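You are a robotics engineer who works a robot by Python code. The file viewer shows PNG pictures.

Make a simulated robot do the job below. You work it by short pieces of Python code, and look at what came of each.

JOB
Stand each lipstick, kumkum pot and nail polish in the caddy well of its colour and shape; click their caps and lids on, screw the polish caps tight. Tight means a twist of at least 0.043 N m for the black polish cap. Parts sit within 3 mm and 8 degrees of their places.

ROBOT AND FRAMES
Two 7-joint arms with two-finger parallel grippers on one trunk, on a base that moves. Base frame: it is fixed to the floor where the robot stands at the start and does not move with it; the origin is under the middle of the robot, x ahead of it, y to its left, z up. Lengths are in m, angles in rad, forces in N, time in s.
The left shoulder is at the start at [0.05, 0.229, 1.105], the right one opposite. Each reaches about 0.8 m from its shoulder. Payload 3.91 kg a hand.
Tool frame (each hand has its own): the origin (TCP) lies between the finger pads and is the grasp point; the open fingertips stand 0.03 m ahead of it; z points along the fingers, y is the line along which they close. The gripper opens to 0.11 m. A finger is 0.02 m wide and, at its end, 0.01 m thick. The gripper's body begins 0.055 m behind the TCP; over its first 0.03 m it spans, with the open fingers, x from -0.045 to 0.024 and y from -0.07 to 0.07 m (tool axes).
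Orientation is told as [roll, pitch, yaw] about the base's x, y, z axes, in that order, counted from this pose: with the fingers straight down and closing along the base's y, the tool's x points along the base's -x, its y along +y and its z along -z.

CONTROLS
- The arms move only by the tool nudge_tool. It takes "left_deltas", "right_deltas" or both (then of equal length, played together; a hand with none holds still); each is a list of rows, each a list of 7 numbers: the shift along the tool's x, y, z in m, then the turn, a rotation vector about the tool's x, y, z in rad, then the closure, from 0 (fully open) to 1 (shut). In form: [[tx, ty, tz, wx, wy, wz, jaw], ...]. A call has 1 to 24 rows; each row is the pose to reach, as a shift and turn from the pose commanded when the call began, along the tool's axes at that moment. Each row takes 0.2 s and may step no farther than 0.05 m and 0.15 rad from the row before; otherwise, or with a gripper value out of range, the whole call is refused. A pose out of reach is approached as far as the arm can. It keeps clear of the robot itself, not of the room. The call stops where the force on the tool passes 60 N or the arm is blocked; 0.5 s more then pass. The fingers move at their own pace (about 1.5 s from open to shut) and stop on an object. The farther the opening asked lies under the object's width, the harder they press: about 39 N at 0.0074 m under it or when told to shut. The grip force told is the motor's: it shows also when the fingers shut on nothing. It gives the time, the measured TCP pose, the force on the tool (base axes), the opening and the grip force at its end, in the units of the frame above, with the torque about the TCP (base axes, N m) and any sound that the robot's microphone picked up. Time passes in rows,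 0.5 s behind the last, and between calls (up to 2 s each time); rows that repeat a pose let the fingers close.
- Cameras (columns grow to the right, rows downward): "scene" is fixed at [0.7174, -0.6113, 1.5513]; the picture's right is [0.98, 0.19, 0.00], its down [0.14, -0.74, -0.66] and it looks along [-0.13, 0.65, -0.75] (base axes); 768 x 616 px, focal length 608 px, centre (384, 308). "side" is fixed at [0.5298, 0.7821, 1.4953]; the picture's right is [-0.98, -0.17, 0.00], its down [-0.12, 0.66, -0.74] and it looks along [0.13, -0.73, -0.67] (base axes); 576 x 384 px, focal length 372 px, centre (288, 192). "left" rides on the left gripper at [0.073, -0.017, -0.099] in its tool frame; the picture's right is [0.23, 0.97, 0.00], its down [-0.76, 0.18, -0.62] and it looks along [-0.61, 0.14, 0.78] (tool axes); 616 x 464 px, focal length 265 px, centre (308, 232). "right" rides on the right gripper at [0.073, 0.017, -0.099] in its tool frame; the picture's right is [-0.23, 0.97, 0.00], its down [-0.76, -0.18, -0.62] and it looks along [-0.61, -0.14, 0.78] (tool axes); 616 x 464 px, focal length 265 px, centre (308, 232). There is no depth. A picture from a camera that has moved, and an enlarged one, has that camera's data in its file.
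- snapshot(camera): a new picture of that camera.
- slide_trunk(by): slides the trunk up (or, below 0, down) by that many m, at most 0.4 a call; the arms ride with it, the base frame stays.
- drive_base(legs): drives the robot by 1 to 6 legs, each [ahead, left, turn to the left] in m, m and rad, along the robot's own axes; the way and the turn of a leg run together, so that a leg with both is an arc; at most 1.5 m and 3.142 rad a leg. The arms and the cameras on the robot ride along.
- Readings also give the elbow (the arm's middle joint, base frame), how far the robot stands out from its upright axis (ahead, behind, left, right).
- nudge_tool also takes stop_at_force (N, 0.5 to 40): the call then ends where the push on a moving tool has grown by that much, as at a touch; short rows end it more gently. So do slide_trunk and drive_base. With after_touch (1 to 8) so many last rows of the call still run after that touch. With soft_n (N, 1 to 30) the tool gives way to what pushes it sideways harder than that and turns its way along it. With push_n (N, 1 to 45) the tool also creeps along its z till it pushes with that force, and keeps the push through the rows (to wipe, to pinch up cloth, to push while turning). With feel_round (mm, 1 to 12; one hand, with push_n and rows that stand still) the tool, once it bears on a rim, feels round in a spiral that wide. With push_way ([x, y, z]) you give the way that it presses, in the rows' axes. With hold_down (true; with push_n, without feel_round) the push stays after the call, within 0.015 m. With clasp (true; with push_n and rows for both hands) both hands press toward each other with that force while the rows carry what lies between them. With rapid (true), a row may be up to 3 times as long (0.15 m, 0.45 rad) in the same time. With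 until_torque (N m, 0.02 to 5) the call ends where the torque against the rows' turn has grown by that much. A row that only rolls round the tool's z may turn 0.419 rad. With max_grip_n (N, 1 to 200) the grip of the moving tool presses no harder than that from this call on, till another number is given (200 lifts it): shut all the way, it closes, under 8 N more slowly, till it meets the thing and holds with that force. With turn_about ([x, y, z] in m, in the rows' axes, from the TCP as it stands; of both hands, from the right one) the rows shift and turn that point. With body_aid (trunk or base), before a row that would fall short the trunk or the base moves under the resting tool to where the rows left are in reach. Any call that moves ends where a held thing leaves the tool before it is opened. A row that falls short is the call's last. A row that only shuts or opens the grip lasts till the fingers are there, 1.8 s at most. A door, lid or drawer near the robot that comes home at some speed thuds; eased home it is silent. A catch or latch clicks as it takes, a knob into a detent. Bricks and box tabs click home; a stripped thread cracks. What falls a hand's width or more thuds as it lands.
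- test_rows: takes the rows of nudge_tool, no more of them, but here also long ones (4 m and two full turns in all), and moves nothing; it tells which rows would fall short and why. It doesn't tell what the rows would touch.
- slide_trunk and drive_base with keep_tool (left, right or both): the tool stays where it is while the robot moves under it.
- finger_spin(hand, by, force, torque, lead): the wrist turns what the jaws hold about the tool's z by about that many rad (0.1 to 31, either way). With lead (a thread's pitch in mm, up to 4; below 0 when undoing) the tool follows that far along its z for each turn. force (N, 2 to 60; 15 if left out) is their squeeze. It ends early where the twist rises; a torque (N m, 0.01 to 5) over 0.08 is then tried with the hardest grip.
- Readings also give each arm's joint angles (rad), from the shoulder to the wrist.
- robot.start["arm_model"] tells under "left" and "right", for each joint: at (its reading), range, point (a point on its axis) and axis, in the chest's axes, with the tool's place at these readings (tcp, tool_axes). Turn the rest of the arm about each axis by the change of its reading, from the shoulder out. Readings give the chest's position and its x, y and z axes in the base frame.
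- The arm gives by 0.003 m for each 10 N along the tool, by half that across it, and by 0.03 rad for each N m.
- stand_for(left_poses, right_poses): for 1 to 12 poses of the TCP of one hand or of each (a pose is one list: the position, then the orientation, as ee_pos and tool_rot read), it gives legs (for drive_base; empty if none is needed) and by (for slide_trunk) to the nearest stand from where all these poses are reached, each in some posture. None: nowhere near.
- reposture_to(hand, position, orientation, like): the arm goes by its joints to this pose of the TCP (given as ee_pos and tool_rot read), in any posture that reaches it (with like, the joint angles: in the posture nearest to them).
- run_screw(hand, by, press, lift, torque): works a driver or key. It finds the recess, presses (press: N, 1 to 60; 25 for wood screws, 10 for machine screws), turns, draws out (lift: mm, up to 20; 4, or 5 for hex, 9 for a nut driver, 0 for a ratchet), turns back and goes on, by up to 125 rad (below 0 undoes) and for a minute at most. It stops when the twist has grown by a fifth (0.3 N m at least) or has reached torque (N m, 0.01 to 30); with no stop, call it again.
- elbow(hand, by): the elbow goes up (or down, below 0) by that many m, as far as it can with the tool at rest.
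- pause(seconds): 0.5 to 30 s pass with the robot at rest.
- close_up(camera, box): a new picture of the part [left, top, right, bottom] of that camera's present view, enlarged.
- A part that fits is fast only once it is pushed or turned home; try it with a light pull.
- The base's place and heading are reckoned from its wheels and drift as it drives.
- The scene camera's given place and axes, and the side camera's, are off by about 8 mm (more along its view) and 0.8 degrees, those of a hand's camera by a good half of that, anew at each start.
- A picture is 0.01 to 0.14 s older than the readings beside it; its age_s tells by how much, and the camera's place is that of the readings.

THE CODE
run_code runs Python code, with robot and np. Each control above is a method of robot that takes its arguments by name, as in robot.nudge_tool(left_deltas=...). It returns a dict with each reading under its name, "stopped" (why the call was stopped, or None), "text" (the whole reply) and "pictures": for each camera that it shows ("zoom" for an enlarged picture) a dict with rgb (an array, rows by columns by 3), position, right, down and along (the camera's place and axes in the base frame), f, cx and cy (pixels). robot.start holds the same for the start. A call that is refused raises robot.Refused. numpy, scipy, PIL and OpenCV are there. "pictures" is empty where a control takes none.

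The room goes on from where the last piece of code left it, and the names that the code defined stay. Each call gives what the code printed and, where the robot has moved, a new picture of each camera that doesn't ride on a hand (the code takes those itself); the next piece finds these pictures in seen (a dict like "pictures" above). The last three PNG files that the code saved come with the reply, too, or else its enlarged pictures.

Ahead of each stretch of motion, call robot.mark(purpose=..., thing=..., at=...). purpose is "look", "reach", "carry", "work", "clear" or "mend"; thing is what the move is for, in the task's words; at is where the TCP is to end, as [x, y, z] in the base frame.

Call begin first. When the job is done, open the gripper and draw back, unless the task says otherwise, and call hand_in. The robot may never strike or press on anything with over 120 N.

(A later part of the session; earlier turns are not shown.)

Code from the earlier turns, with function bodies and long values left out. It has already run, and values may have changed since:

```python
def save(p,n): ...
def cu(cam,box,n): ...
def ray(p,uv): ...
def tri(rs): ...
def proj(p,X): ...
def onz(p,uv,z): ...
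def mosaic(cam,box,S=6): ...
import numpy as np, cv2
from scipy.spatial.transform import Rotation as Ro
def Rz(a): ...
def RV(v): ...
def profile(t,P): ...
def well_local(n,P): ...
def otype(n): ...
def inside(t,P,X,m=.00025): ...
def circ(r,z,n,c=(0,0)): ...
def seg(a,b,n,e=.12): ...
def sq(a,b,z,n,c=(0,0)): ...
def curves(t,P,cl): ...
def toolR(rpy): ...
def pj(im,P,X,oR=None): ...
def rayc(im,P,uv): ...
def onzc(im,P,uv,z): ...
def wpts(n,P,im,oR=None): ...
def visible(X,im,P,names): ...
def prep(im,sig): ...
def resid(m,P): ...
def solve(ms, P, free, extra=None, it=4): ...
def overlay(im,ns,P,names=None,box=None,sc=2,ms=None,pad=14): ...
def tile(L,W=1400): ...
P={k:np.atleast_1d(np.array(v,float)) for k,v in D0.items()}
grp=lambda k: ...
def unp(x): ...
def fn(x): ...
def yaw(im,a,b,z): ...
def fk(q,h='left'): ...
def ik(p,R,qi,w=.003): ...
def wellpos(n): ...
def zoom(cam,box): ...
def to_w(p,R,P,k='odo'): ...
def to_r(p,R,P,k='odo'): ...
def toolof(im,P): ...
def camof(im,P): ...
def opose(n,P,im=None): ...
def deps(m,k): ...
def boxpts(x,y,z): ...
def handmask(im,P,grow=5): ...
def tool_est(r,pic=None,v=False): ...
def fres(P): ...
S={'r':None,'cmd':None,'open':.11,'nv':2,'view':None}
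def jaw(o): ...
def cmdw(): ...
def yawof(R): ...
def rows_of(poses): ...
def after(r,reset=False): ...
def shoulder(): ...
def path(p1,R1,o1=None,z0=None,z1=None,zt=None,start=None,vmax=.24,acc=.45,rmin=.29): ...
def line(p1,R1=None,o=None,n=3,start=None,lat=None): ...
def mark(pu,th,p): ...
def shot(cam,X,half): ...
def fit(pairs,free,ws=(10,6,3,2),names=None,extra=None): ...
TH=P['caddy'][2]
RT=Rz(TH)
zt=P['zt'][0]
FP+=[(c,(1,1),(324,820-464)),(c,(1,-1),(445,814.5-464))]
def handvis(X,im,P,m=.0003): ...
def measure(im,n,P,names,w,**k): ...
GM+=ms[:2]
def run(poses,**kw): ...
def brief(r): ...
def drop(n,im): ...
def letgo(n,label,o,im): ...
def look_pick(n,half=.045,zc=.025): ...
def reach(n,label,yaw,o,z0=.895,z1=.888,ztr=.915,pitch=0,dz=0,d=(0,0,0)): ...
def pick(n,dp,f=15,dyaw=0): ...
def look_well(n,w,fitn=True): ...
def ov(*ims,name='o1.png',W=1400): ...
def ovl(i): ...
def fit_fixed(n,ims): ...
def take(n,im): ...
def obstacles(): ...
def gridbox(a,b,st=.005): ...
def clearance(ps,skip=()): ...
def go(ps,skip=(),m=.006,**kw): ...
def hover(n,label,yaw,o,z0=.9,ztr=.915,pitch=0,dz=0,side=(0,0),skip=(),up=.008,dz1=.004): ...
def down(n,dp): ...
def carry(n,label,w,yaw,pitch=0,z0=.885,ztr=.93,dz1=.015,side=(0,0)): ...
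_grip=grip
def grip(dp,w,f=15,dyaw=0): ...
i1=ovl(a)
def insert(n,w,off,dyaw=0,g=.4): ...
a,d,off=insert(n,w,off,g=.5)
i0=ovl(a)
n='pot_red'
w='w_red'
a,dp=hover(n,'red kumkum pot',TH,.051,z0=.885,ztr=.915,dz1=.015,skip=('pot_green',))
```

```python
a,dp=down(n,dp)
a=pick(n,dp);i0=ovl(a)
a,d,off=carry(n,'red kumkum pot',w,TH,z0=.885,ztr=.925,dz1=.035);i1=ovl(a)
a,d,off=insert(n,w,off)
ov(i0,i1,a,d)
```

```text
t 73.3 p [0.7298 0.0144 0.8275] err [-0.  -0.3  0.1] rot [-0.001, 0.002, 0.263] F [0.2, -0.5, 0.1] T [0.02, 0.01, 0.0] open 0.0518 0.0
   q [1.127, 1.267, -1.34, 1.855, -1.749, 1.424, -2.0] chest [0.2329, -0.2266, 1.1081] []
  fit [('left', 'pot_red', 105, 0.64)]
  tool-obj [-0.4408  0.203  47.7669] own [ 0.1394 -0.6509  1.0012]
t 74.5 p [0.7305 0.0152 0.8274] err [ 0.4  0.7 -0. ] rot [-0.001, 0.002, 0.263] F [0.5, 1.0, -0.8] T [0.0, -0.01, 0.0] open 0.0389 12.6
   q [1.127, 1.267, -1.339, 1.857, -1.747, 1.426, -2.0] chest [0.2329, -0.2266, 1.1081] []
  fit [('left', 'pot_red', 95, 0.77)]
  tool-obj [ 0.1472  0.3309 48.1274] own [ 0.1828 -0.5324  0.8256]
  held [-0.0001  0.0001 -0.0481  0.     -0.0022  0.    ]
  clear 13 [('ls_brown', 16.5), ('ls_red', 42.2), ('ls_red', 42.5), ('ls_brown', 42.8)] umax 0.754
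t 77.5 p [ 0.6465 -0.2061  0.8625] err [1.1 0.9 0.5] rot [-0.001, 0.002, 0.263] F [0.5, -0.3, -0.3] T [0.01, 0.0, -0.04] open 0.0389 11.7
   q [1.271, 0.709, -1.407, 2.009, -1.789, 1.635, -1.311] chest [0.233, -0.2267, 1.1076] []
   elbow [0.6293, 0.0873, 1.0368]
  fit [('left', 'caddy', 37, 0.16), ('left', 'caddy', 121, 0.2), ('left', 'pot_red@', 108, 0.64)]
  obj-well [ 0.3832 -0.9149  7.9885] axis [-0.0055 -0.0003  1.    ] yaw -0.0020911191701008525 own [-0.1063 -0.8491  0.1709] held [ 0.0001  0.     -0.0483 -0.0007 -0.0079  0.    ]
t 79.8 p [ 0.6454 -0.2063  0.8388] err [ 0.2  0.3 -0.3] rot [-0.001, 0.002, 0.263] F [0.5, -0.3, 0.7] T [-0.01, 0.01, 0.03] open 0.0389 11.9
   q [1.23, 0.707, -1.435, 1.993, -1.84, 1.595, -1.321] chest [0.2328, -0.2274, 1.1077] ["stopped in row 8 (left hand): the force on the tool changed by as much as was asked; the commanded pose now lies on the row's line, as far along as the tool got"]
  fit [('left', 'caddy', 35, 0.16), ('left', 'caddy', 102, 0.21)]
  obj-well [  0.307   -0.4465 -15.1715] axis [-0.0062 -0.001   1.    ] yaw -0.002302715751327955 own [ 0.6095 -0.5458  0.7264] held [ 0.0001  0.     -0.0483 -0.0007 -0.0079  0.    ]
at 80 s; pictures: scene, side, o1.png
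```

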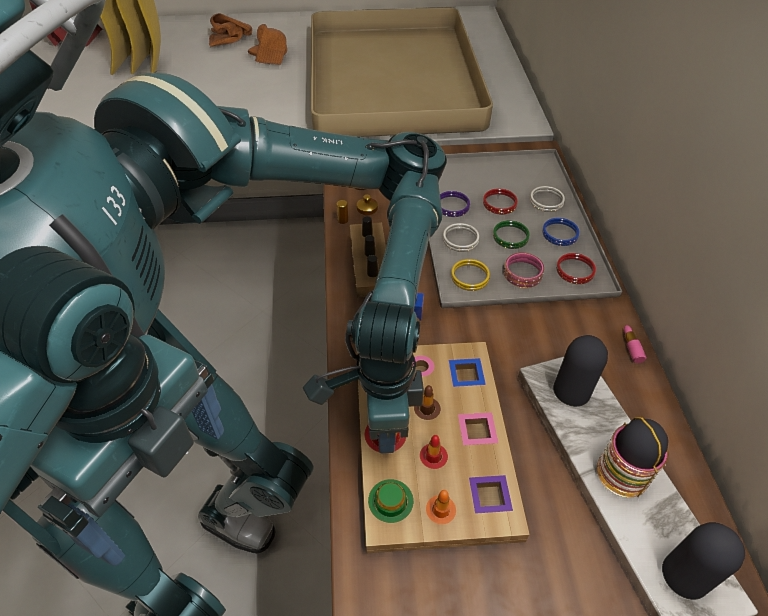

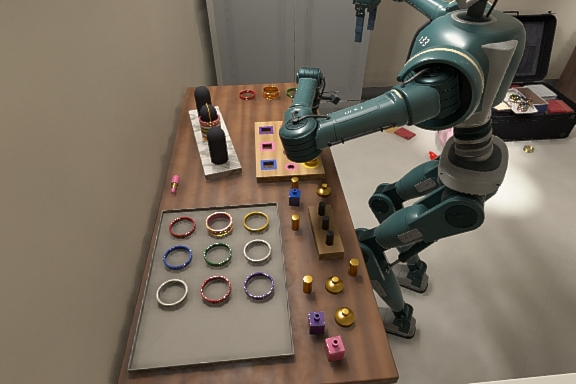

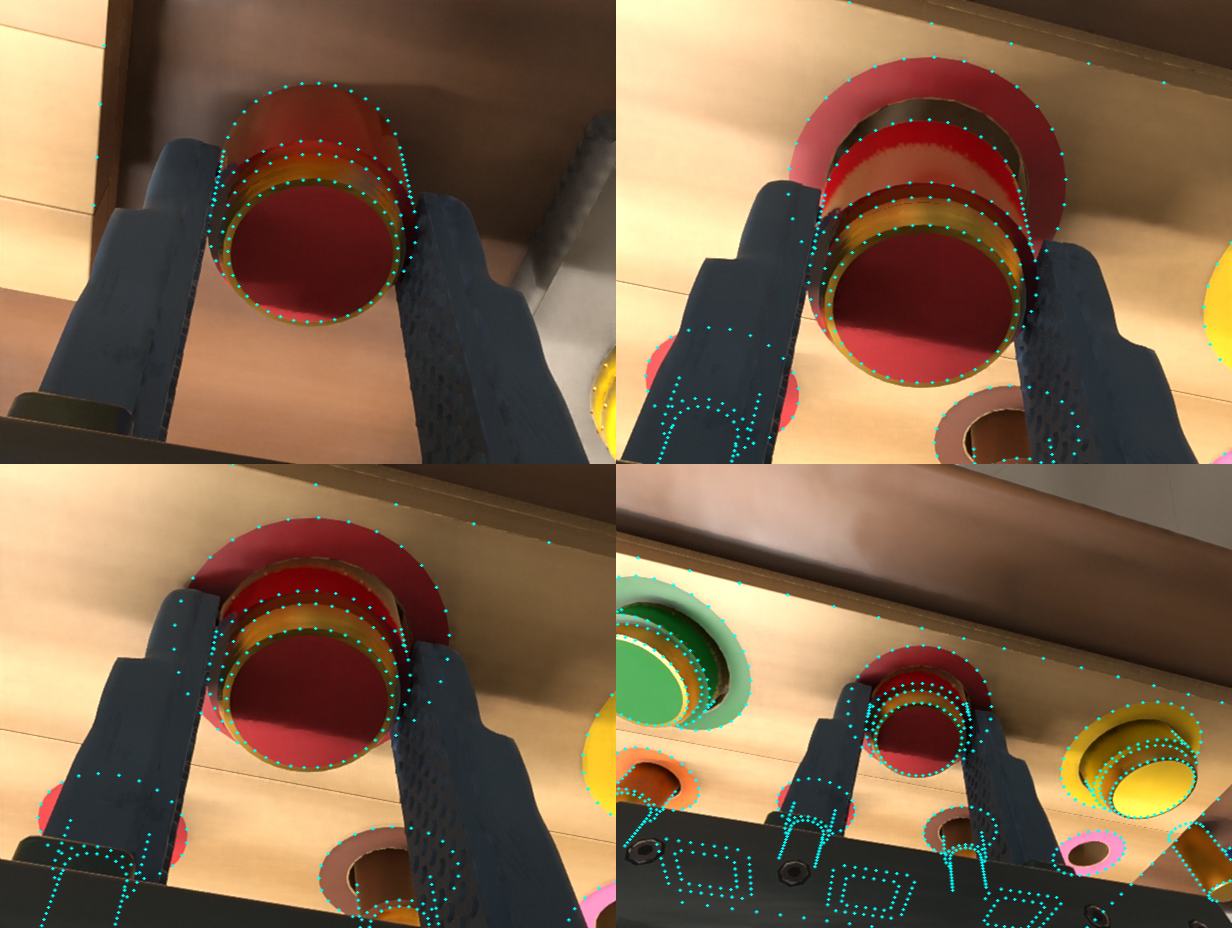

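```python
letgo(n,'red kumkum pot',.052,a)
n='po_blue';w='w_blue'
a,dp=hover(n,'blue nail polish',P[n][2],.042,z0=.872,ztr=.895,dz1=.008,side=RT@[-.01,0,0],skip=('pot_red',));print(dp)
a,dp=down(n,dp)
a=pick(n,dp);i0=ovl(a)
a,d,off=carry(n,'blue nail polish',w,TH,z0=.88,ztr=.893,dz1=.012);i1=ovl(a)
a,d,off=insert(n,w,off)
ov(i0,i1,a,d)
```

```text
t 80.4 p [ 0.6454 -0.2063  0.8388] err [ 0.2  0.3 -0.3] rot [-0.001, 0.002, 0.263] F [0.3, -1.1, 0.0] T [0.03, 0.0, -0.02] open 0.052 0.3
   q [1.23, 0.707, -1.435, 1.993, -1.84, 1.595, -1.321] chest [0.2328, -0.2274, 1.1078] ['left_mean force: [0.13, -0.08, -0.02]', 'right_mean force: [-0.36, -0.17, 0.25]']
  clear 11 [('capD', 16.1), ('po_blue', 16.6), ('po_blue', 20.0), ('pot_yellow', 33.7)] umax 0.69
t 83.0 p [0.6458 0.0399 0.8646] err [ 0.4  0.3 -0.4] rot [0.004, 0.0, 0.067] F [0.6, -0.2, 0.5] T [-0.03, 0.0, 0.01] open 0.0408 0.1
   q [1.141, 1.545, -1.328, 2.206, -1.693, 1.429, -2.112] chest [0.2328, -0.2275, 1.1078] []
   elbow [0.4622, 0.2668, 1.1017]
  fit [('left', 'po_blue', 112, 0.47)]
  tool-obj [ 0.6975 -0.7046 85.7509] own [ 0.5433 -0.683   0.9607]
[-0.0007  0.0007 -0.0368]
t 84.1 p [0.6429 0.0397 0.8277] err [-1.9 -0.4 -0.6] rot [0.003, -0.001, 0.071] F [0.9, -0.5, -0.7] T [0.01, -0.02, 0.02] open 0.0408 0.0
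   q [1.065, 1.522, -1.382, 2.183, -1.778, 1.33, -2.096] chest [0.2328, -0.2274, 1.1078] []
  fit [('left', 'po_blue', 114, 0.43)]
  tool-obj [-1.8436 -0.2321 48.323 ] own [ 0.1171 -0.56    0.3246]
t 85.2 p [0.6449 0.0399 0.8268] err [-1.  -0.4 -1.5] rot [0.003, -0.001, 0.071] F [-0.1, 0.9, -0.4] T [-0.03, -0.02, 0.05] open 0.0297 13.2
   q [1.065, 1.517, -1.382, 2.178, -1.778, 1.332, -2.096] chest [0.2328, -0.2274, 1.1078] []
  fit [('left', 'po_blue', 102, 0.57)]
  tool-obj [-0.7216  0.0482 48.2865] own [-0.0664  0.29    1.0678]
  held [ 0.0007  0.0001 -0.0483  0.      0.0009  0.    ]
  clear 10 [('capD', 10.2), ('capC', 51.1), ('ls_brown', 52.5), ('lid3', 53.3)] umax 0.743
t 87.6 p [ 0.7451 -0.0805  0.8608] err [ 1.1  2.  -1.4] rot [0.001, 0.001, 0.265] F [1.0, -0.6, 0.3] T [0.02, -0.01, 0.01] open 0.0296 12.8
   q [1.26, 1.007, -1.351, 1.806, -1.74, 1.564, -1.803] chest [0.2329, -0.2274, 1.1075] []
   elbow [0.585, 0.17, 1.0566]
  fit [('left', 'caddy', 27, 0.19), ('left', 'caddy', 109, 0.19), ('left', 'po_blue@', 100, 0.53)]
  obj-well [ 0.6536 -0.1973  6.0998] axis [-0.0011  0.0051  1.    ] yaw 0.0035452629253079904 own [-0.4054 -1.2025  0.578 ] held [ 0.0007 -0.0003 -0.0482 -0.0059 -0.0005  0.003 ]
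t 89.5 p [ 0.7433 -0.0825  0.8403] err [-0.4 -0.1  2.7] rot [0.001, 0.001, 0.265] F [0.5, -0.1, 0.0] T [0.02, -0.02, 0.01] open 0.0296 12.6
   q [1.222, 1.0, -1.368, 1.796, -1.773, 1.522, -1.803] chest [0.2328, -0.2275, 1.1076] []
  fit [('left', 'caddy', 21, 0.38), ('left', 'caddy', 101, 0.22)]
  obj-well [ -0.7528  -1.16   -14.896 ] axis [-0.002   0.0056  1.    ] yaw 0.0033697429261786427 own [-0.2717 -0.6388  0.2012] held [ 0.0007 -0.0003 -0.0482 -0.0059 -0.0005  0.003 ]
at 89 s; pictures: scene, side, o1.png
```

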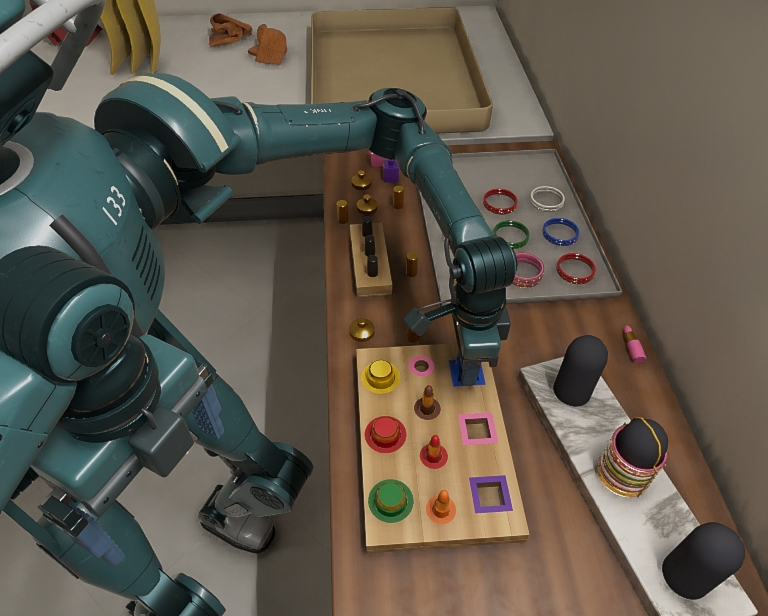

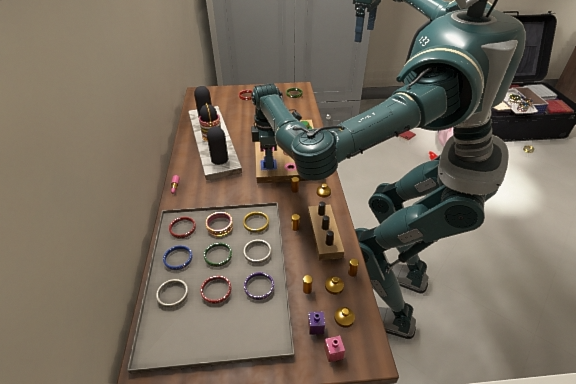

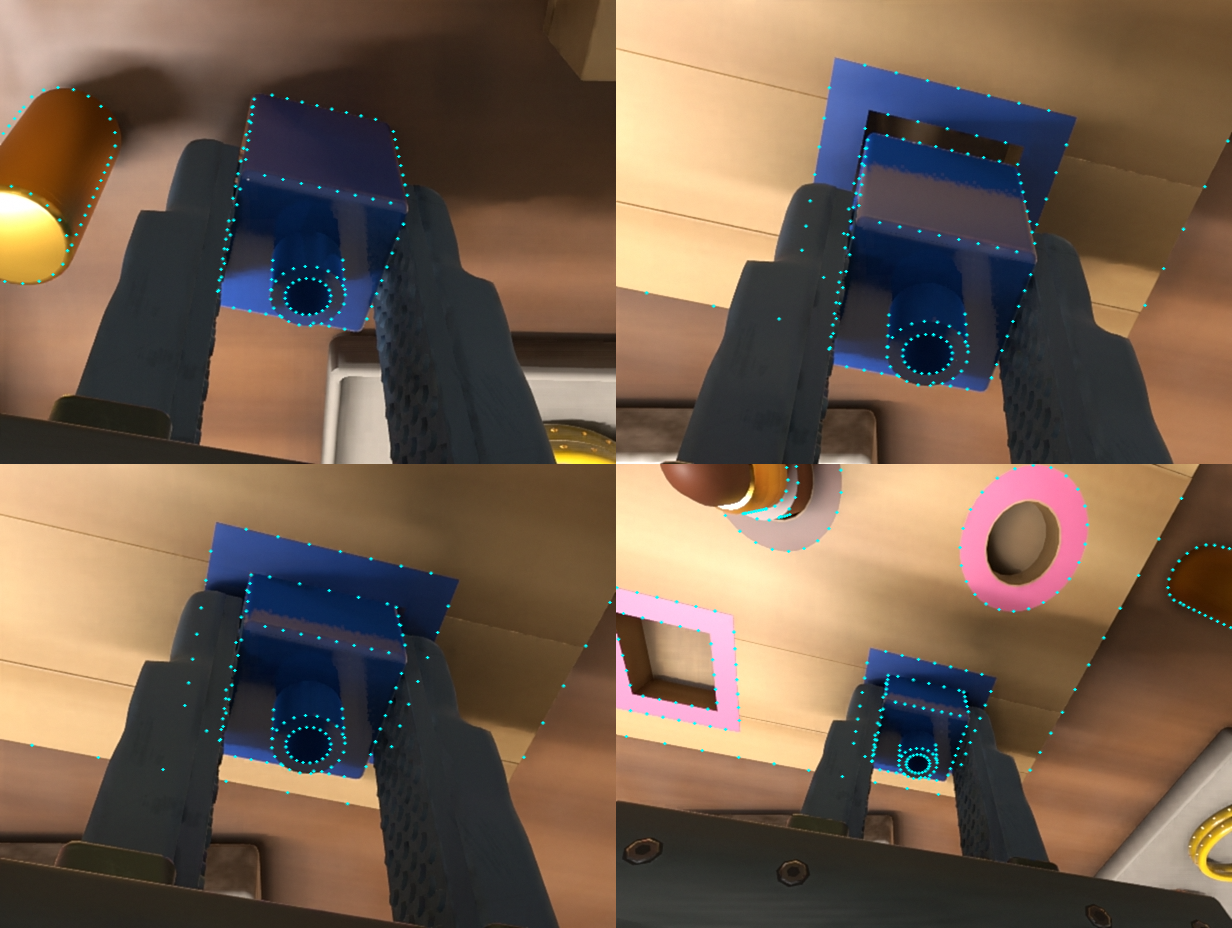

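```python
letgo(n,'blue nail polish',.044,a)
n='po_purple';w='w_purple'
a,dp=hover(n,'purple nail polish',P[n][2]+np.pi/2,.044,z0=.882,ztr=.897,dz1=.008,skip=('po_blue',));print(dp)
a,dp=down(n,dp*[.7,.7,1])
a=pick(n,dp);i0=ovl(a)
a,d,off=carry(n,'purple nail polish',w,TH,z0=.885,ztr=.925,dz1=.02,side=RT@[.02,0,0]);i1=ovl(a)
a,d,off=insert(n,w,off)
ov(i0,i1,a,d)
```

```text
t 90.0 p [ 0.7434 -0.0808  0.8384] err [-0.3  1.6  0.8] rot [0.001, 0.001, 0.265] F [0.5, 0.6, -0.4] T [0.02, -0.01, -0.01] open 0.0446 0.1
   q [1.22, 1.0, -1.37, 1.796, -1.775, 1.518, -1.803] chest [0.2328, -0.2274, 1.1075] ['left_mean force: [0.31, -0.34, 0.34]', 'right_mean force: [-0.13, 0.22, 0.31]']
  clear 18 [('po_purple', 17.4), ('po_purple', 20.1), ('po_pink', 31.1), ('lid1', 34.7)] umax 0.744
t 94.0 p [0.5408 0.3976 0.8642] err [-1.9  1.9 -0.8] rot [0.001, 0.003, 1.789] F [0.6, -1.0, 0.1] T [0.0, 0.01, -0.01] open 0.0446 0.0
   q [1.264, 2.162, -1.67, 1.569, -1.386, 1.218, -1.695] chest [0.2325, -0.2264, 1.1079] []
   elbow [0.2823, 0.2796, 1.1568]
  fit [('left', 'po_purple', 119, 0.64)]
  tool-obj [-1.8143 -0.2436 84.3445] own [-0.2263 -0.4886  0.2072]
[ 0.0018  0.0002 -0.0353]
t 95.1 p [0.543  0.3953 0.8286] err [-0.8 -0.4 -1. ] rot [0.001, 0.003, 1.791] F [0.0, -0.6, 0.1] T [0.01, 0.01, 0.0] open 0.0446 0.0
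   q [1.272, 2.114, -1.777, 1.541, -1.384, 1.119, -1.693] chest [0.2326, -0.2264, 1.1079] []
  fit [('left', 'po_purple', 118, 0.57)]
  tool-obj [ 0.0929 -0.8718 49.536 ] own [0.6691 0.1851 0.4867]
t 96.5 p [0.543  0.3953 0.8288] err [-0.7 -1.  -0.3] rot [0.001, 0.003, 1.791] F [-0.2, 0.0, -0.2] T [0.01, 0.0, 0.0] open 0.0299 14.0
   q [1.272, 2.114, -1.777, 1.541, -1.384, 1.119, -1.693] chest [0.2325, -0.2265, 1.1079] []
  fit [('left', 'po_purple', 104, 0.6)]
  tool-obj [ 0.0412 -1.076  49.9938] own [ 0.5794 -0.0313  0.7504]
  held [ 0.0012  0.0001 -0.05    0.     -0.003   0.    ]
  clear 24 [('lid1', 18.0), ('po_pink', 19.4), ('lid1', 28.1), ('po_pink', 32.9)] umax 0.76
t 101.6 p [ 0.791  -0.2669  0.8641] err [-1.2 -0.6  0.3] rot [0.001, -0.004, 0.266] F [-0.1, -0.3, -0.6] T [-0.02, -0.03, -0.03] open 0.0298 13.7
   q [1.328, 0.398, -1.342, 1.278, -1.826, 1.63, -1.74] chest [0.2343, -0.2258, 1.1066] []
   elbow [0.6516, -0.0057, 1.0402]
  fit [('left', 'caddy', 29, 0.21), ('left', 'caddy', 120, 0.16), ('left', 'po_purple@', 101, 0.57)]
  obj-well [-1.5556 -1.0433  7.2712] axis [-0.0082 -0.0001  1.    ] yaw 0.013335944258340948 own [-0.7999 -0.2831  0.0155] held [ 0.0011 -0.0003 -0.05   -0.0028 -0.0046  0.0135]
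t 103.4 p [ 0.7943 -0.2655  0.8422] err [1.4 0.3 4.1] rot [0.001, -0.004, 0.266] F [-0.1, 0.3, 3.5] T [0.05, 0.05, -0.04] open 0.0298 14.2
   q [1.299, 0.389, -1.36, 1.246, -1.847, 1.587, -1.758] chest [0.2339, -0.2257, 1.1067] []
  fit [('left', 'caddy', 31, 0.27), ('left', 'caddy', 122, 0.19)]
  obj-well [  0.9232  -0.9622 -14.7085] axis [-0.0082  0.0008  1.    ] yaw 0.01370820318167909 own [-0.8475 -0.026   0.622 ] held [ 0.0011 -0.0003 -0.05   -0.0028 -0.0046  0.0135]
at 103 s; pictures: scene, side, o1.png
```

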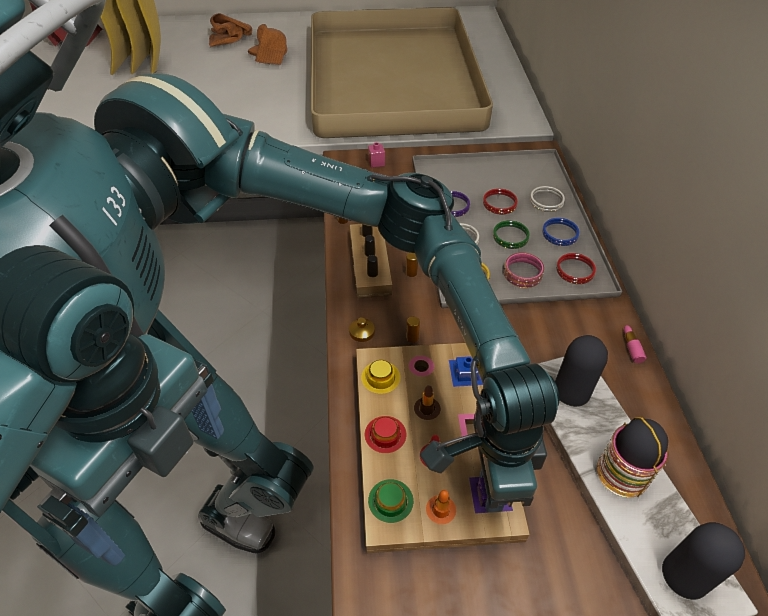

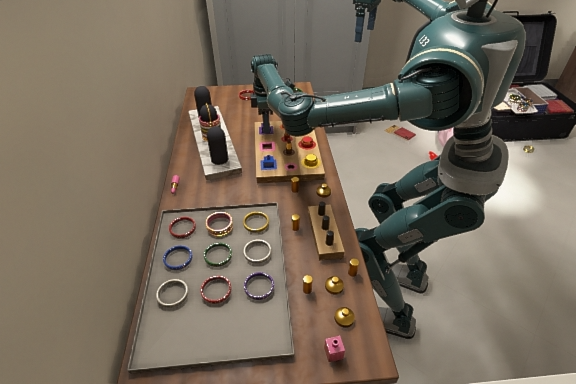

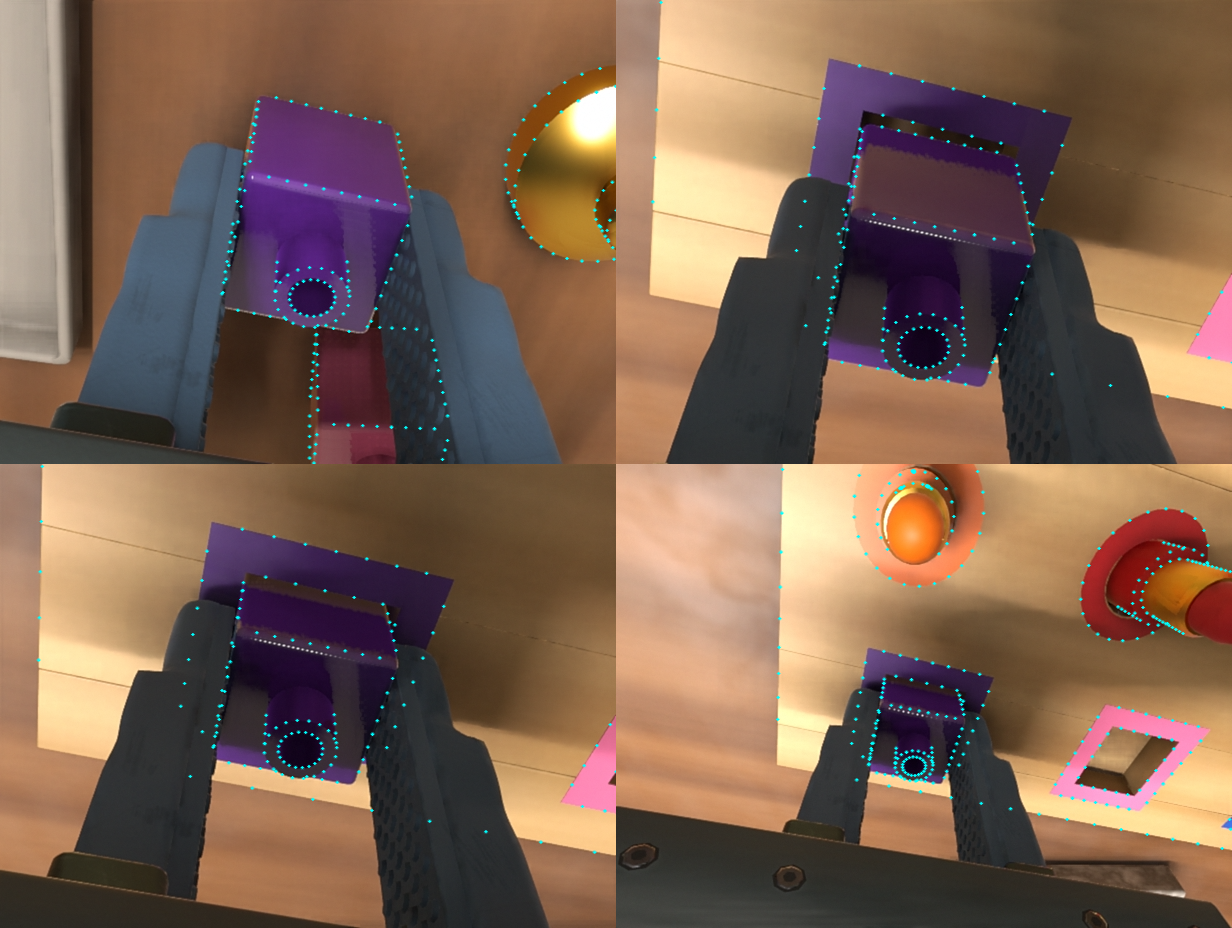

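```python
letgo(n,'purple nail polish',.044,a)
n='po_pink';w='w_pink'
a,dp=hover(n,'pink nail polish',P[n][2]+np.pi/2,.044,z0=.884,ztr=.905,dz1=.008,side=RT@[.015,0,0],skip=('po_purple',));print(dp)
a,dp=down(n,dp*[.7,.7,1])
a=pick(n,dp);i0=ovl(a)
a,d,off=carry(n,'pink nail polish',w,TH,z0=.88,ztr=.92,dz1=.02,side=RT@[.015,0,0]);i1=ovl(a)
a,d,off=insert(n,w,off)
ov(i0,i1,a,d)
```

```text
t 104.4 p [ 0.7943 -0.2655  0.8422] err [1.4 0.3 4.1] rot [0.001, -0.004, 0.266] F [-1.1, -0.2, 0.2] T [0.01, -0.01, -0.02] open 0.0437 0.0
   q [1.299, 0.391, -1.36, 1.248, -1.845, 1.588, -1.756] chest [0.2342, -0.2257, 1.1066] ['left_mean force: [-0.29, 0.14, 0.26]', 'right_mean force: [0.14, 0.13, -0.03]']
  clear 24 [('po_pink', 17.4), ('po_pink', 20.1), ('po_blue', 36.0), ('ls_brown', 37.4)] umax 0.751
t 109.5 p [0.503  0.442  0.8646] err [ 0.1 -0.  -0.4] rot [0.002, 0.004, 1.97] F [-0.2, 0.1, -0.2] T [0.02, -0.02, -0.03] open 0.0437 0.0
   q [1.241, 2.199, -1.71, 1.426, -1.302, 1.203, -1.719] chest [0.2343, -0.2257, 1.1067] []
   elbow [0.2675, 0.2754, 1.1585]
  fit [('left', 'po_pink', 119, 0.63)]
  tool-obj [-0.2925 -0.6007 84.9047] own [-0.6608 -0.3599  0.2384]
[ 0.0003  0.0006 -0.0359]
t 110.8 p [0.5037 0.4437 0.8281] err [ 0.7  1.4 -1. ] rot [0.002, 0.002, 1.968] F [-1.2, -0.4, -0.7] T [0.0, 0.0, 0.01] open 0.0437 0.0
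   q [1.272, 2.15, -1.827, 1.393, -1.293, 1.11, -1.73] chest [0.2342, -0.2258, 1.1067] []
  fit [('left', 'po_pink', 116, 0.62)]
  tool-obj [ 0.8127  0.2705 49.2805] own [-0.0967 -0.7891  0.4421]
t 112.1 p [0.502  0.442  0.8289] err [-0.6 -0.2  0.1] rot [0.0, 0.002, 1.968] F [0.4, 0.2, 0.3] T [0.0, 0.0, 0.0] open 0.0294 15.1
   q [1.272, 2.154, -1.827, 1.396, -1.293, 1.108, -1.73] chest [0.2342, -0.2257, 1.1067] []
  fit [('left', 'po_pink', 96, 0.66)]
  tool-obj [-0.2594 -0.1406 49.1234] own [0.2079 0.1256 0.6526]
  held [ 0.0001  0.0001 -0.0491  0.     -0.0022  0.    ]
  clear 23 [('po_blue', 31.9), ('ls_brown', 36.2), ('lid1', 37.7), ('po_blue', 41.9)] umax 0.751
t 117.0 p [ 0.7682 -0.1726  0.8631] err [-0.6  1.6  0.1] rot [-0.002, -0.004, 0.267] F [0.4, 0.7, 0.2] T [0.0, -0.02, 0.02] open 0.0293 14.8
   q [1.23, 0.695, -1.25, 1.593, -1.833, 1.669, -1.742] chest [0.2343, -0.2257, 1.1062] []
   elbow [0.6266, 0.0895, 1.0297]
  fit [('left', 'caddy', 31, 0.27), ('left', 'caddy', 128, 0.15), ('left', 'po_pink@', 101, 0.52)]
  obj-well [ 0.6803 -0.7811  8.3535] axis [-0.0105  0.0041  0.9999] yaw 0.00839459011302468 own [ 0.5506 -1.3281  0.5921] held [ 0.0002 -0.0004 -0.0491 -0.0048 -0.0054  0.0076]
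t 119.3 p [ 0.7694 -0.1739  0.8414] err [ 0.8 -0.1 -0.3] rot [-0.002, -0.004, 0.268] F [0.5, 0.3, 0.7] T [0.04, 0.0, 0.0] open 0.0293 14.3
   q [1.196, 0.691, -1.269, 1.58, -1.861, 1.623, -1.747] chest [0.2342, -0.2257, 1.1062] ["stopped in row 8 (left hand): the force on the tool changed by as much as was asked; the commanded pose now lies on the row's line, as far along as the tool got"]
  fit [('left', 'caddy', 30, 0.28), ('left', 'caddy', 124, 0.18)]
  obj-well [  0.1336  -0.891  -14.5969] axis [-0.0107  0.0032  0.9999] yaw 0.009247011623506385 own [-0.4325 -0.4619  0.3557] held [ 0.0002 -0.0004 -0.0491 -0.0048 -0.0054  0.0076]
at 119 s; pictures: scene, side, o1.png
```

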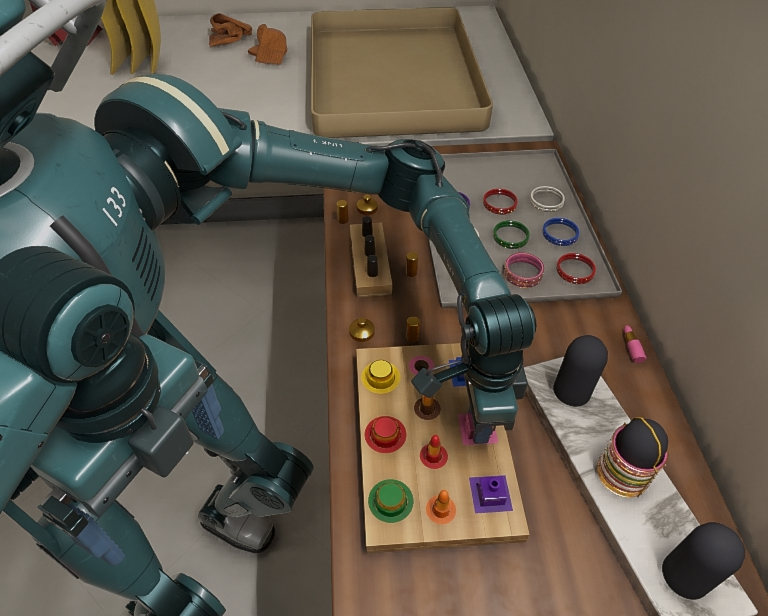

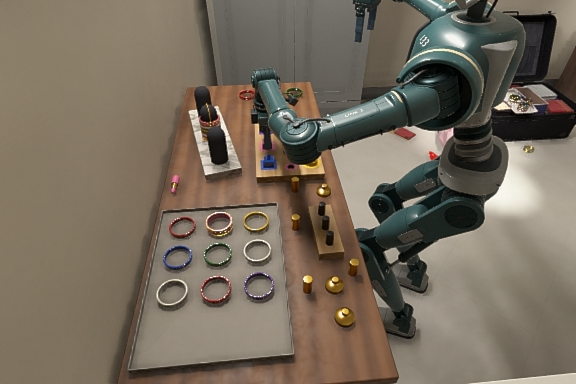

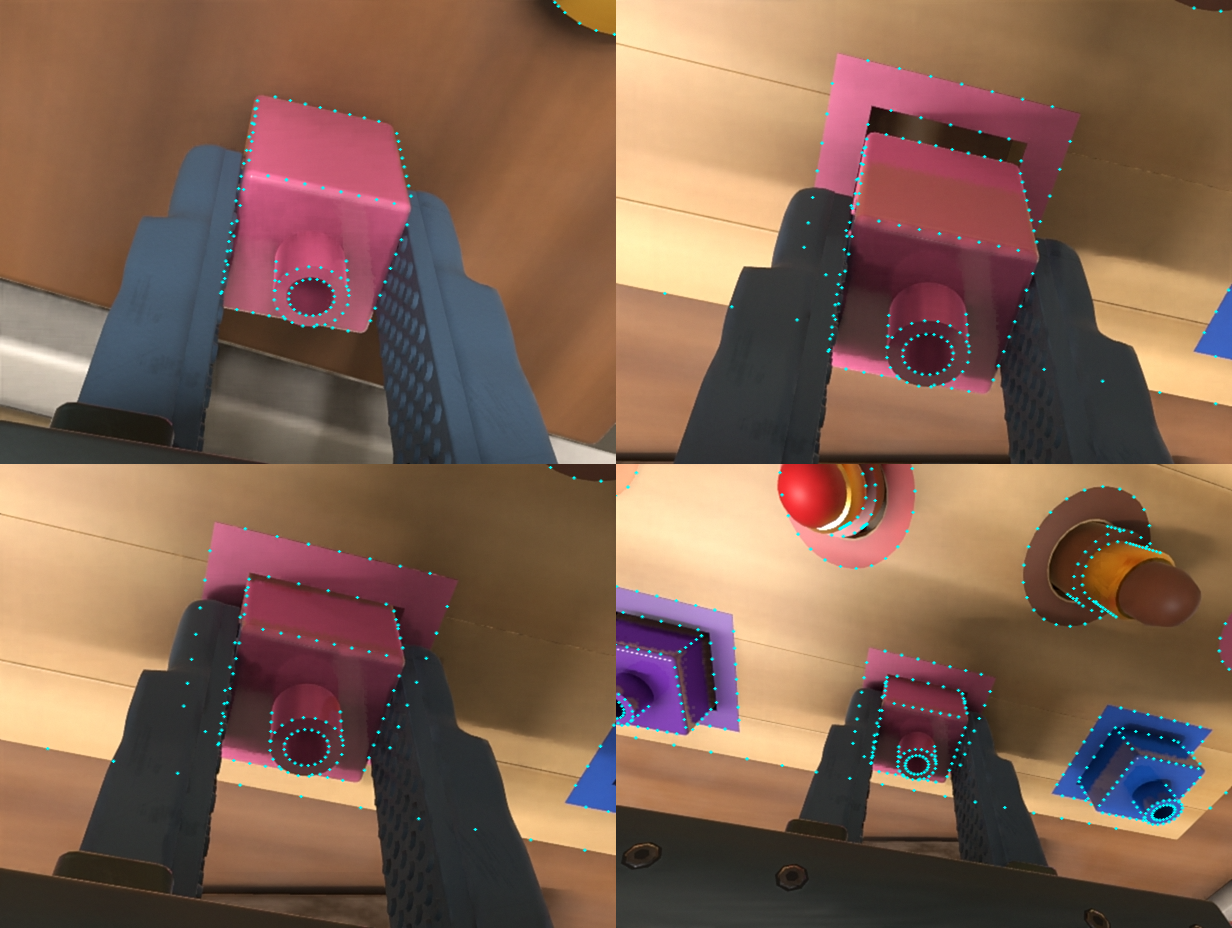

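```python
letgo(n,'pink nail polish',.044,a)
n='ls_pink';w='w_lpink'
c=shot('scene',RT@[.975,-.22,zt+.01],.04);c['mask']=None
old=P[n].copy();fit([(c,n)],{n:(P[n].copy(),np.r_[.003,.003,.0002,.01,.05,0])},ws=(6,3,2));print(P[n]-old)
AL=np.radians(42);Rg=toolR([0,np.pi/2-AL,TH+np.pi/2+.05]);print(Rg.T@RT)
b0,Q=opose(n,P);ax=Q[:,2]
tip=b0+ax*(.014+.01*np.sin(AL))+[0,0,-.0087+.01*np.cos(AL)]+Rg[:,1]*(.041-.0099-.003)
pg=tip-Rg[:,2]*.03;print('tip',tip@RT,'tcp',pg@RT)
pre=pg+RT@[-.03,.03,.05]
DR=RT@[.075,0,0]
ps=path(pre-DR,Rg,.082,z0=.888,z1=pre[2]+.005,zt=.93,side=RT@[-.035,.025,0],vmax=.2,acc=.35)
print(clearance(ps,('po_pink',)),robot.test_rows(left_deltas=rows_of(ps))['text'])
print(robot.test_rows(left_deltas=rows_of(ps[::2]+[(pre-DR,Rg,.082),(pg-DR+[0,0,.03],Rg,.082),(pg-DR,Rg,.082),(pg-DR+RT@[.02,0,0],Rg,.082)]))['text'])
```

```text
t 119.8 p [ 0.7694 -0.1739  0.8413] err [ 0.8 -0.1 -0.4] rot [-0.002, -0.003, 0.265] F [-0.3, 0.0, -0.8] T [0.02, 0.0, 0.01] open 0.0443 0.0
   q [1.196, 0.691, -1.271, 1.58, -1.861, 1.623, -1.747] chest [0.2342, -0.2257, 1.1062] ['left_mean force: [0.23, 0.46, 0.52]', 'right_mean force: [0.07, -0.13, 0.11]']
  fit [('scene', 'ls_pink', 61, 0.56)]
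[-0.0006 -0.0015 -0.     -0.0034  0.0451  0.    ]
[[ 0.0334 -0.6683  0.7431]
 [-0.9988 -0.05    0.    ]
 [ 0.0371 -0.7422 -0.6691]]
tip [ 0.9449 -0.2345  0.7888] tcp [ 0.9438 -0.2122  0.8089]
  clear 18 [('peg', 32.5), ('po_blue', 36.0), ('po_purple', 38.5), ('ls_brown', 46.3)] umax 0.898
0.03247025707666616 every row is in reach
every row is in reach
at 120 s; pictures: scene, side, 273_zoom.png
```

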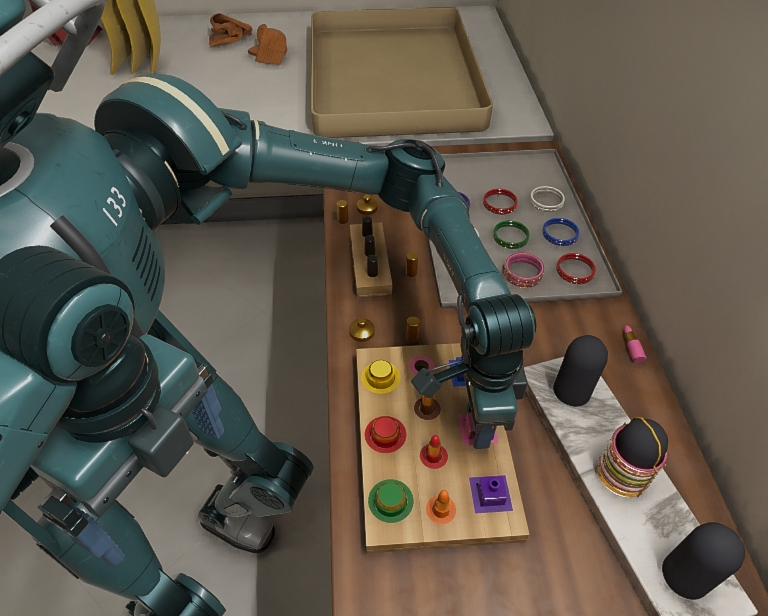

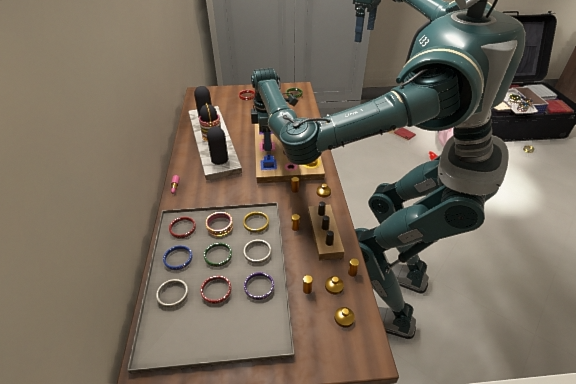

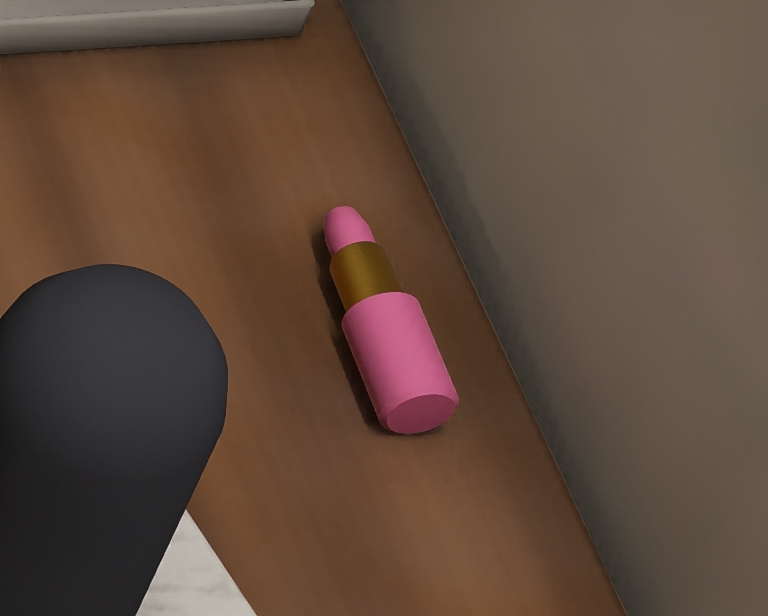

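```python
print(ax@RT,b0@RT)
mark('mend','pink lipstick',pg)
r=go(ps,('po_pink',))
def drive(dw):
    x0=np.array(S['r']['robot x, y, heading']);d=(RV(P['odo'][3:]).T@dw)@Rz(x0[2])
    e0=(np.array(S['r']['chest position']),np.array(S['r']['chest axes']).T)
    r=robot.drive_base(legs=[[float(d[0]),float(d[1]),0.]])
    e1=(np.array(r['chest position']),np.array(r['chest axes']).T);Q=Rz(np.arctan2(e1[1][1,0],e1[1][0,0])-np.arctan2(e0[1][1,0],e0[1][0,0]))
    p,R=S['cmd'];q=Q@(p-e0[0])+e1[0];q[2]=p[2];S['cmd']=(q,Q@R);print(r['robot x, y, heading'],r['left_elbow']);return after(r)
assert r['left_elbow'][2]>.95
r=drive(DR)
X=opose(n,P)[0]+ax*.03
a=shot('left',X,.05);b=shot('left',X,None);c=shot('scene',X+RT@[-.03,.03,.03],.08)
ov(a,b,c)
```

```text
[0.0026 1.     0.009 ] [ 0.9729 -0.2537  0.7899]
  clear 18 [('peg', 32.5), ('po_blue', 36.0), ('po_purple', 38.5), ('ls_brown', 46.3)] umax 0.898
t 123.7 p [0.8579 0.0396 0.8561] err [ 0.4  0.4 -2.7] rot [-0.006, 0.839, 1.882] F [-0.2, -0.1, 0.2] T [0.01, 0.02, -0.02] open 0.0818 0.0
   q [0.787, 1.203, -0.876, 1.227, -0.99, 1.072, -1.29] chest [0.2342, -0.2258, 1.1062] []
   elbow [0.5219, 0.2249, 1.0267]
[0.3102, -0.2077, -0.292] [0.599, 0.2433, 1.0265]
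t 125.0 p [0.93   0.0592 0.8552] err [ 0.7  2.8 -3.6] rot [0.0, 0.839, 1.884] F [0.4, -0.2, -0.2] T [-0.01, -0.03, 0.0] open 0.0818 0.1
   q [0.789, 1.203, -0.876, 1.227, -0.991, 1.075, -1.286] chest [0.3053, -0.2067, 1.1065] []
at 125 s; pictures: scene, side, o1.png
```

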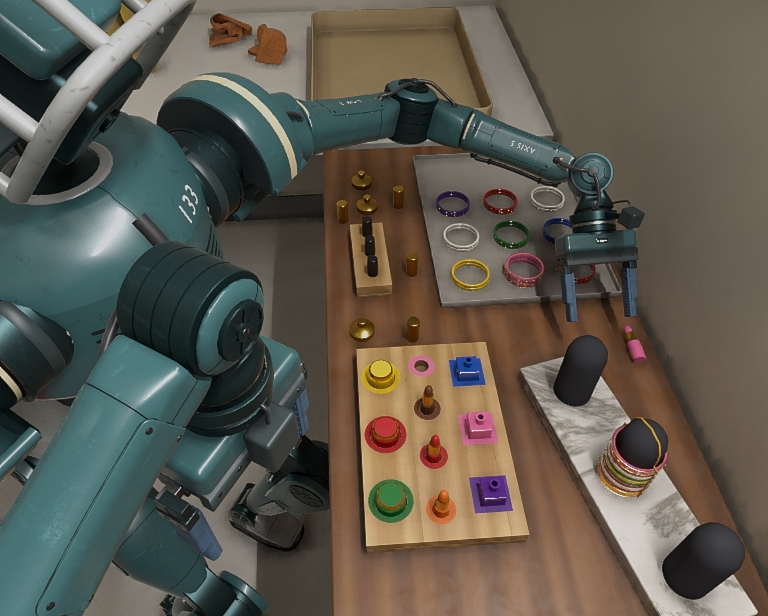

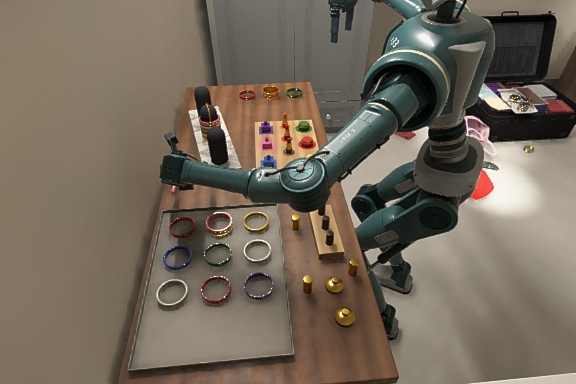

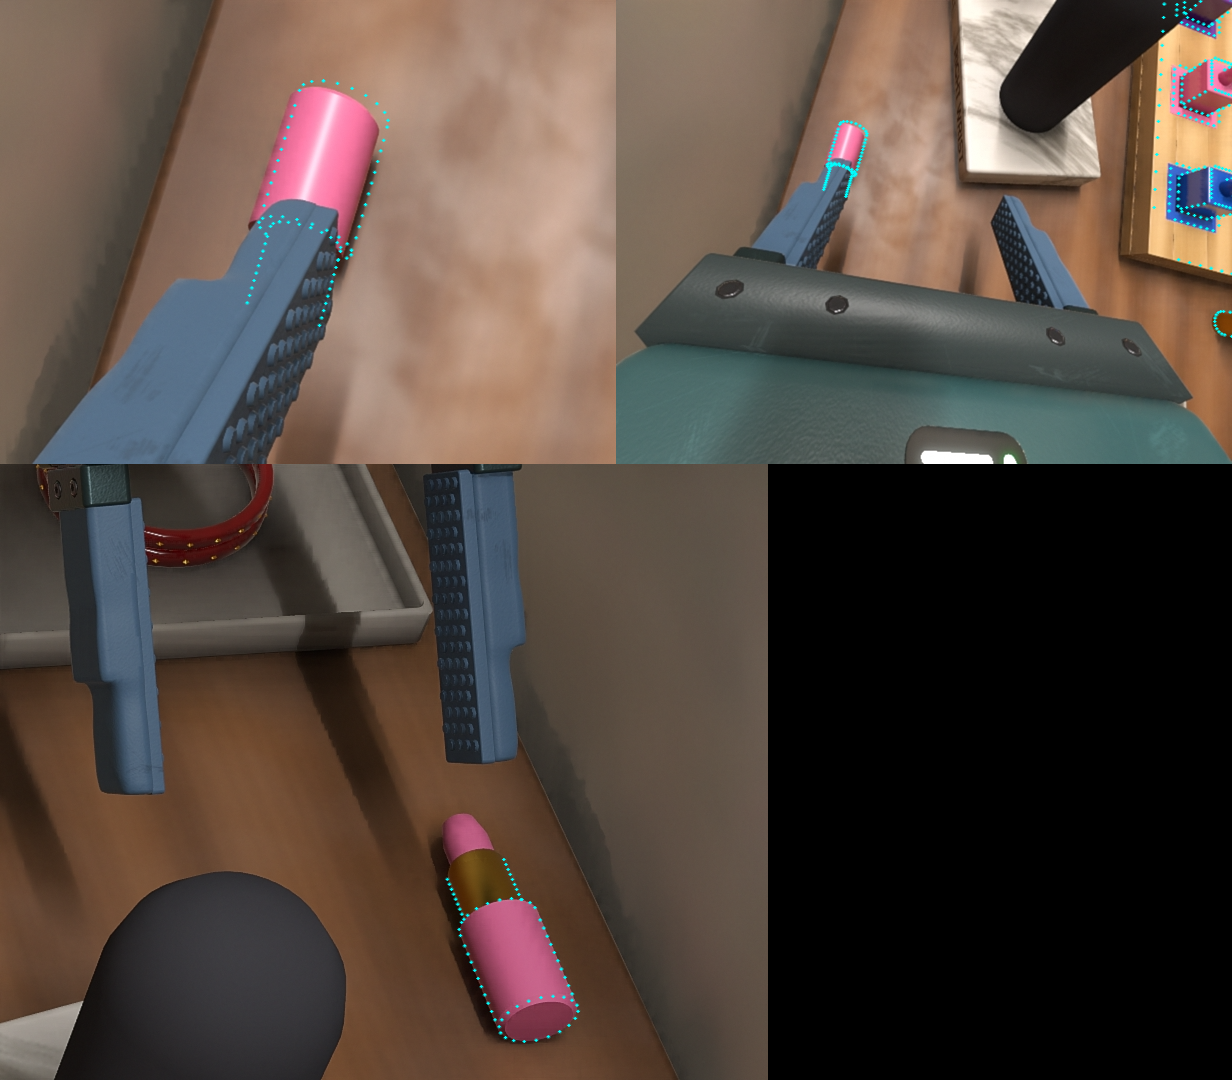

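```python
P['odo1']=P['odo'].copy()
for m in GM:
    if m['im'].get('odo')=='odo':m['im']['odo']='odo1'
for im,_,_ in FP:
    if im.get('odo')=='odo':im['odo']='odo1'
def fpts(L):
    def f(P):
        o=[]
        for im,(sx,sy),uv in L:
            p,R=toolof(im,P);g=P['fin'];o.append((pj(im,P,p+R@[sx*g[0],sy*(im['open']/2+g[1]),g[2]])-uv)/.7)
        return np.ravel(o)
    return f
ex=fpts([(c,(1,1),(164,329)),(c,(1,-1),(481,299)),(c,(-1,-1),(446,298))]);print(ex(P))
c['mask']=None;old=P[n].copy();fit([(c,n)],{n:(P[n].copy(),np.r_[.003,.003,.0002,.01,.05,0])},ws=(4,2));print(P[n]-old)
d=shot('left',wellpos('w_blue')+RT@[0,-.04,0],.07)
fit([(a,n),(d,'caddy')],{'odo':(P['odo'].copy(),np.r_[.004,.004,0,0,0,.002]),a['own']:(np.zeros(6),np.r_[.0005,.0005,.001,.001,.001,.001])},ws=(12,8,4,2),extra=ex)
print(P['odo']-P['odo1'],P[a['own']],ex(P));tp,tR=toolof(a,P);print(tp@RT,(tp-cmdw()[0])*1e3)
b0,Q=opose(n,P);ax=Q[:,2];print(b0@RT,ax@RT)
Rg=toolR([0,np.pi/2-AL,TH+np.pi/2+.03])
tip=b0+ax*(.014+.01*np.sin(AL))+[0,0,-.0087+.01*np.cos(AL)]+Rg[:,1]*(.041-.0099-.003);pg=tip-Rg[:,2]*.03;print(tip@RT)
ov(a,d)
```

```text
[ 6.1409 -5.335   8.986  -4.7075  6.3059 -5.6963]
  fit [('scene', 'ls_pink', 62, 0.52)]
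[-0.      0.     -0.     -0.0062  0.0045  0.    ]
  fit [('left', 'ls_pink', 28, 0.66), ('left', 'caddy', 67, 0.28)]
[-0.0013 -0.0016  0.      0.      0.     -0.0006] [-0.     -0.      0.0005 -0.0003  0.0002 -0.0001] [-0.6975 -0.7223  2.961   0.1747  0.3615 -0.8975]
[ 0.9131 -0.1843  0.8556] [ 1.7581  1.5735 -3.2428]
[ 0.9729 -0.2537  0.7899] [0.0064 1.     0.0041]
[ 0.945  -0.2338  0.7887]
at 125 s; pictures: o1.png
```

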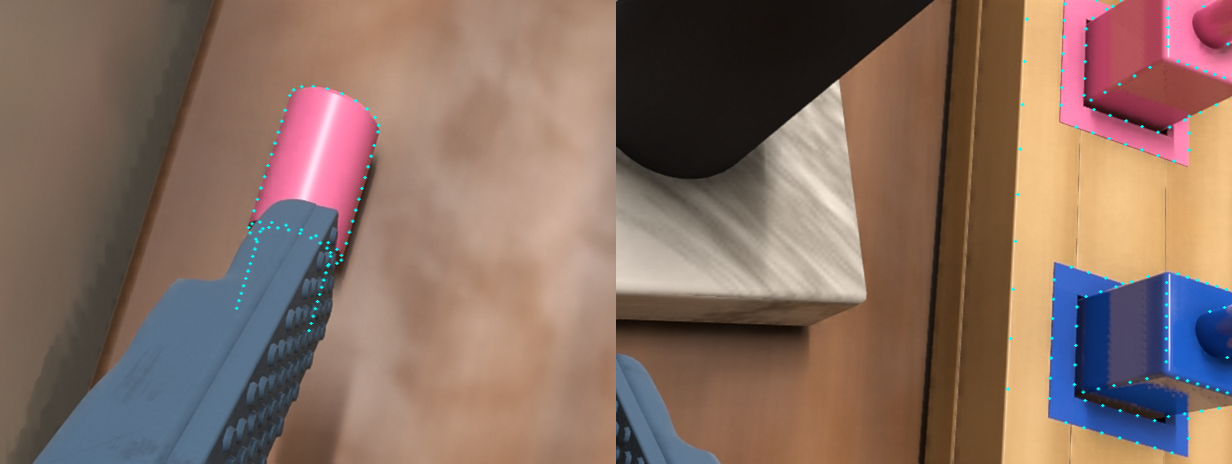

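```python
S['cmd']=(S['cmd'][0]+np.array([.0012,.001,-.002]),S['cmd'][1])
r=run(line(pg+[0,0,.024],Rg,n=5),stop_at_force=4)
X=opose(n,P)[0]+ax*.03
a=shot('left',X+RT@[-.02,0,0],.06);c=shot('scene',X+RT@[-.03,.0,.01],.08)
fit([(a,n)],{a['own']:(np.r_[0,0,.0005,0,0,0],np.r_[.001,.001,.0005,.0005,.0005,.0005])},ws=(6,3,2));tp,tR=toolof(a,P)
print(P[a['own']],(tp-pg)@RT*1e3,Ro.from_matrix(tR@Rg.T).as_rotvec()@RT,r['left_elbow'])
ov(a,c)
```

```text
t 127.3 p [0.9666 0.0378 0.8317] err [-0.4 -0.  -1. ] rot [0.003, 0.842, 1.866] F [0.3, -0.3, 0.0] T [-0.03, 0.04, 0.05] open 0.0818 0.1
   q [0.892, 1.014, -0.899, 0.97, -1.065, 1.152, -1.361] chest [0.3053, -0.2068, 1.1065] []
  fit [('left', 'ls_pink', 74, 0.54)]
[ 0.0001  0.0001  0.0007 -0.     -0.      0.0002] [-0.1133  0.1172 24.2811] [-0.0034  0.0026 -0.0023] [0.6322, 0.1991, 1.007]
at 127 s; pictures: scene, side, o1.png
```

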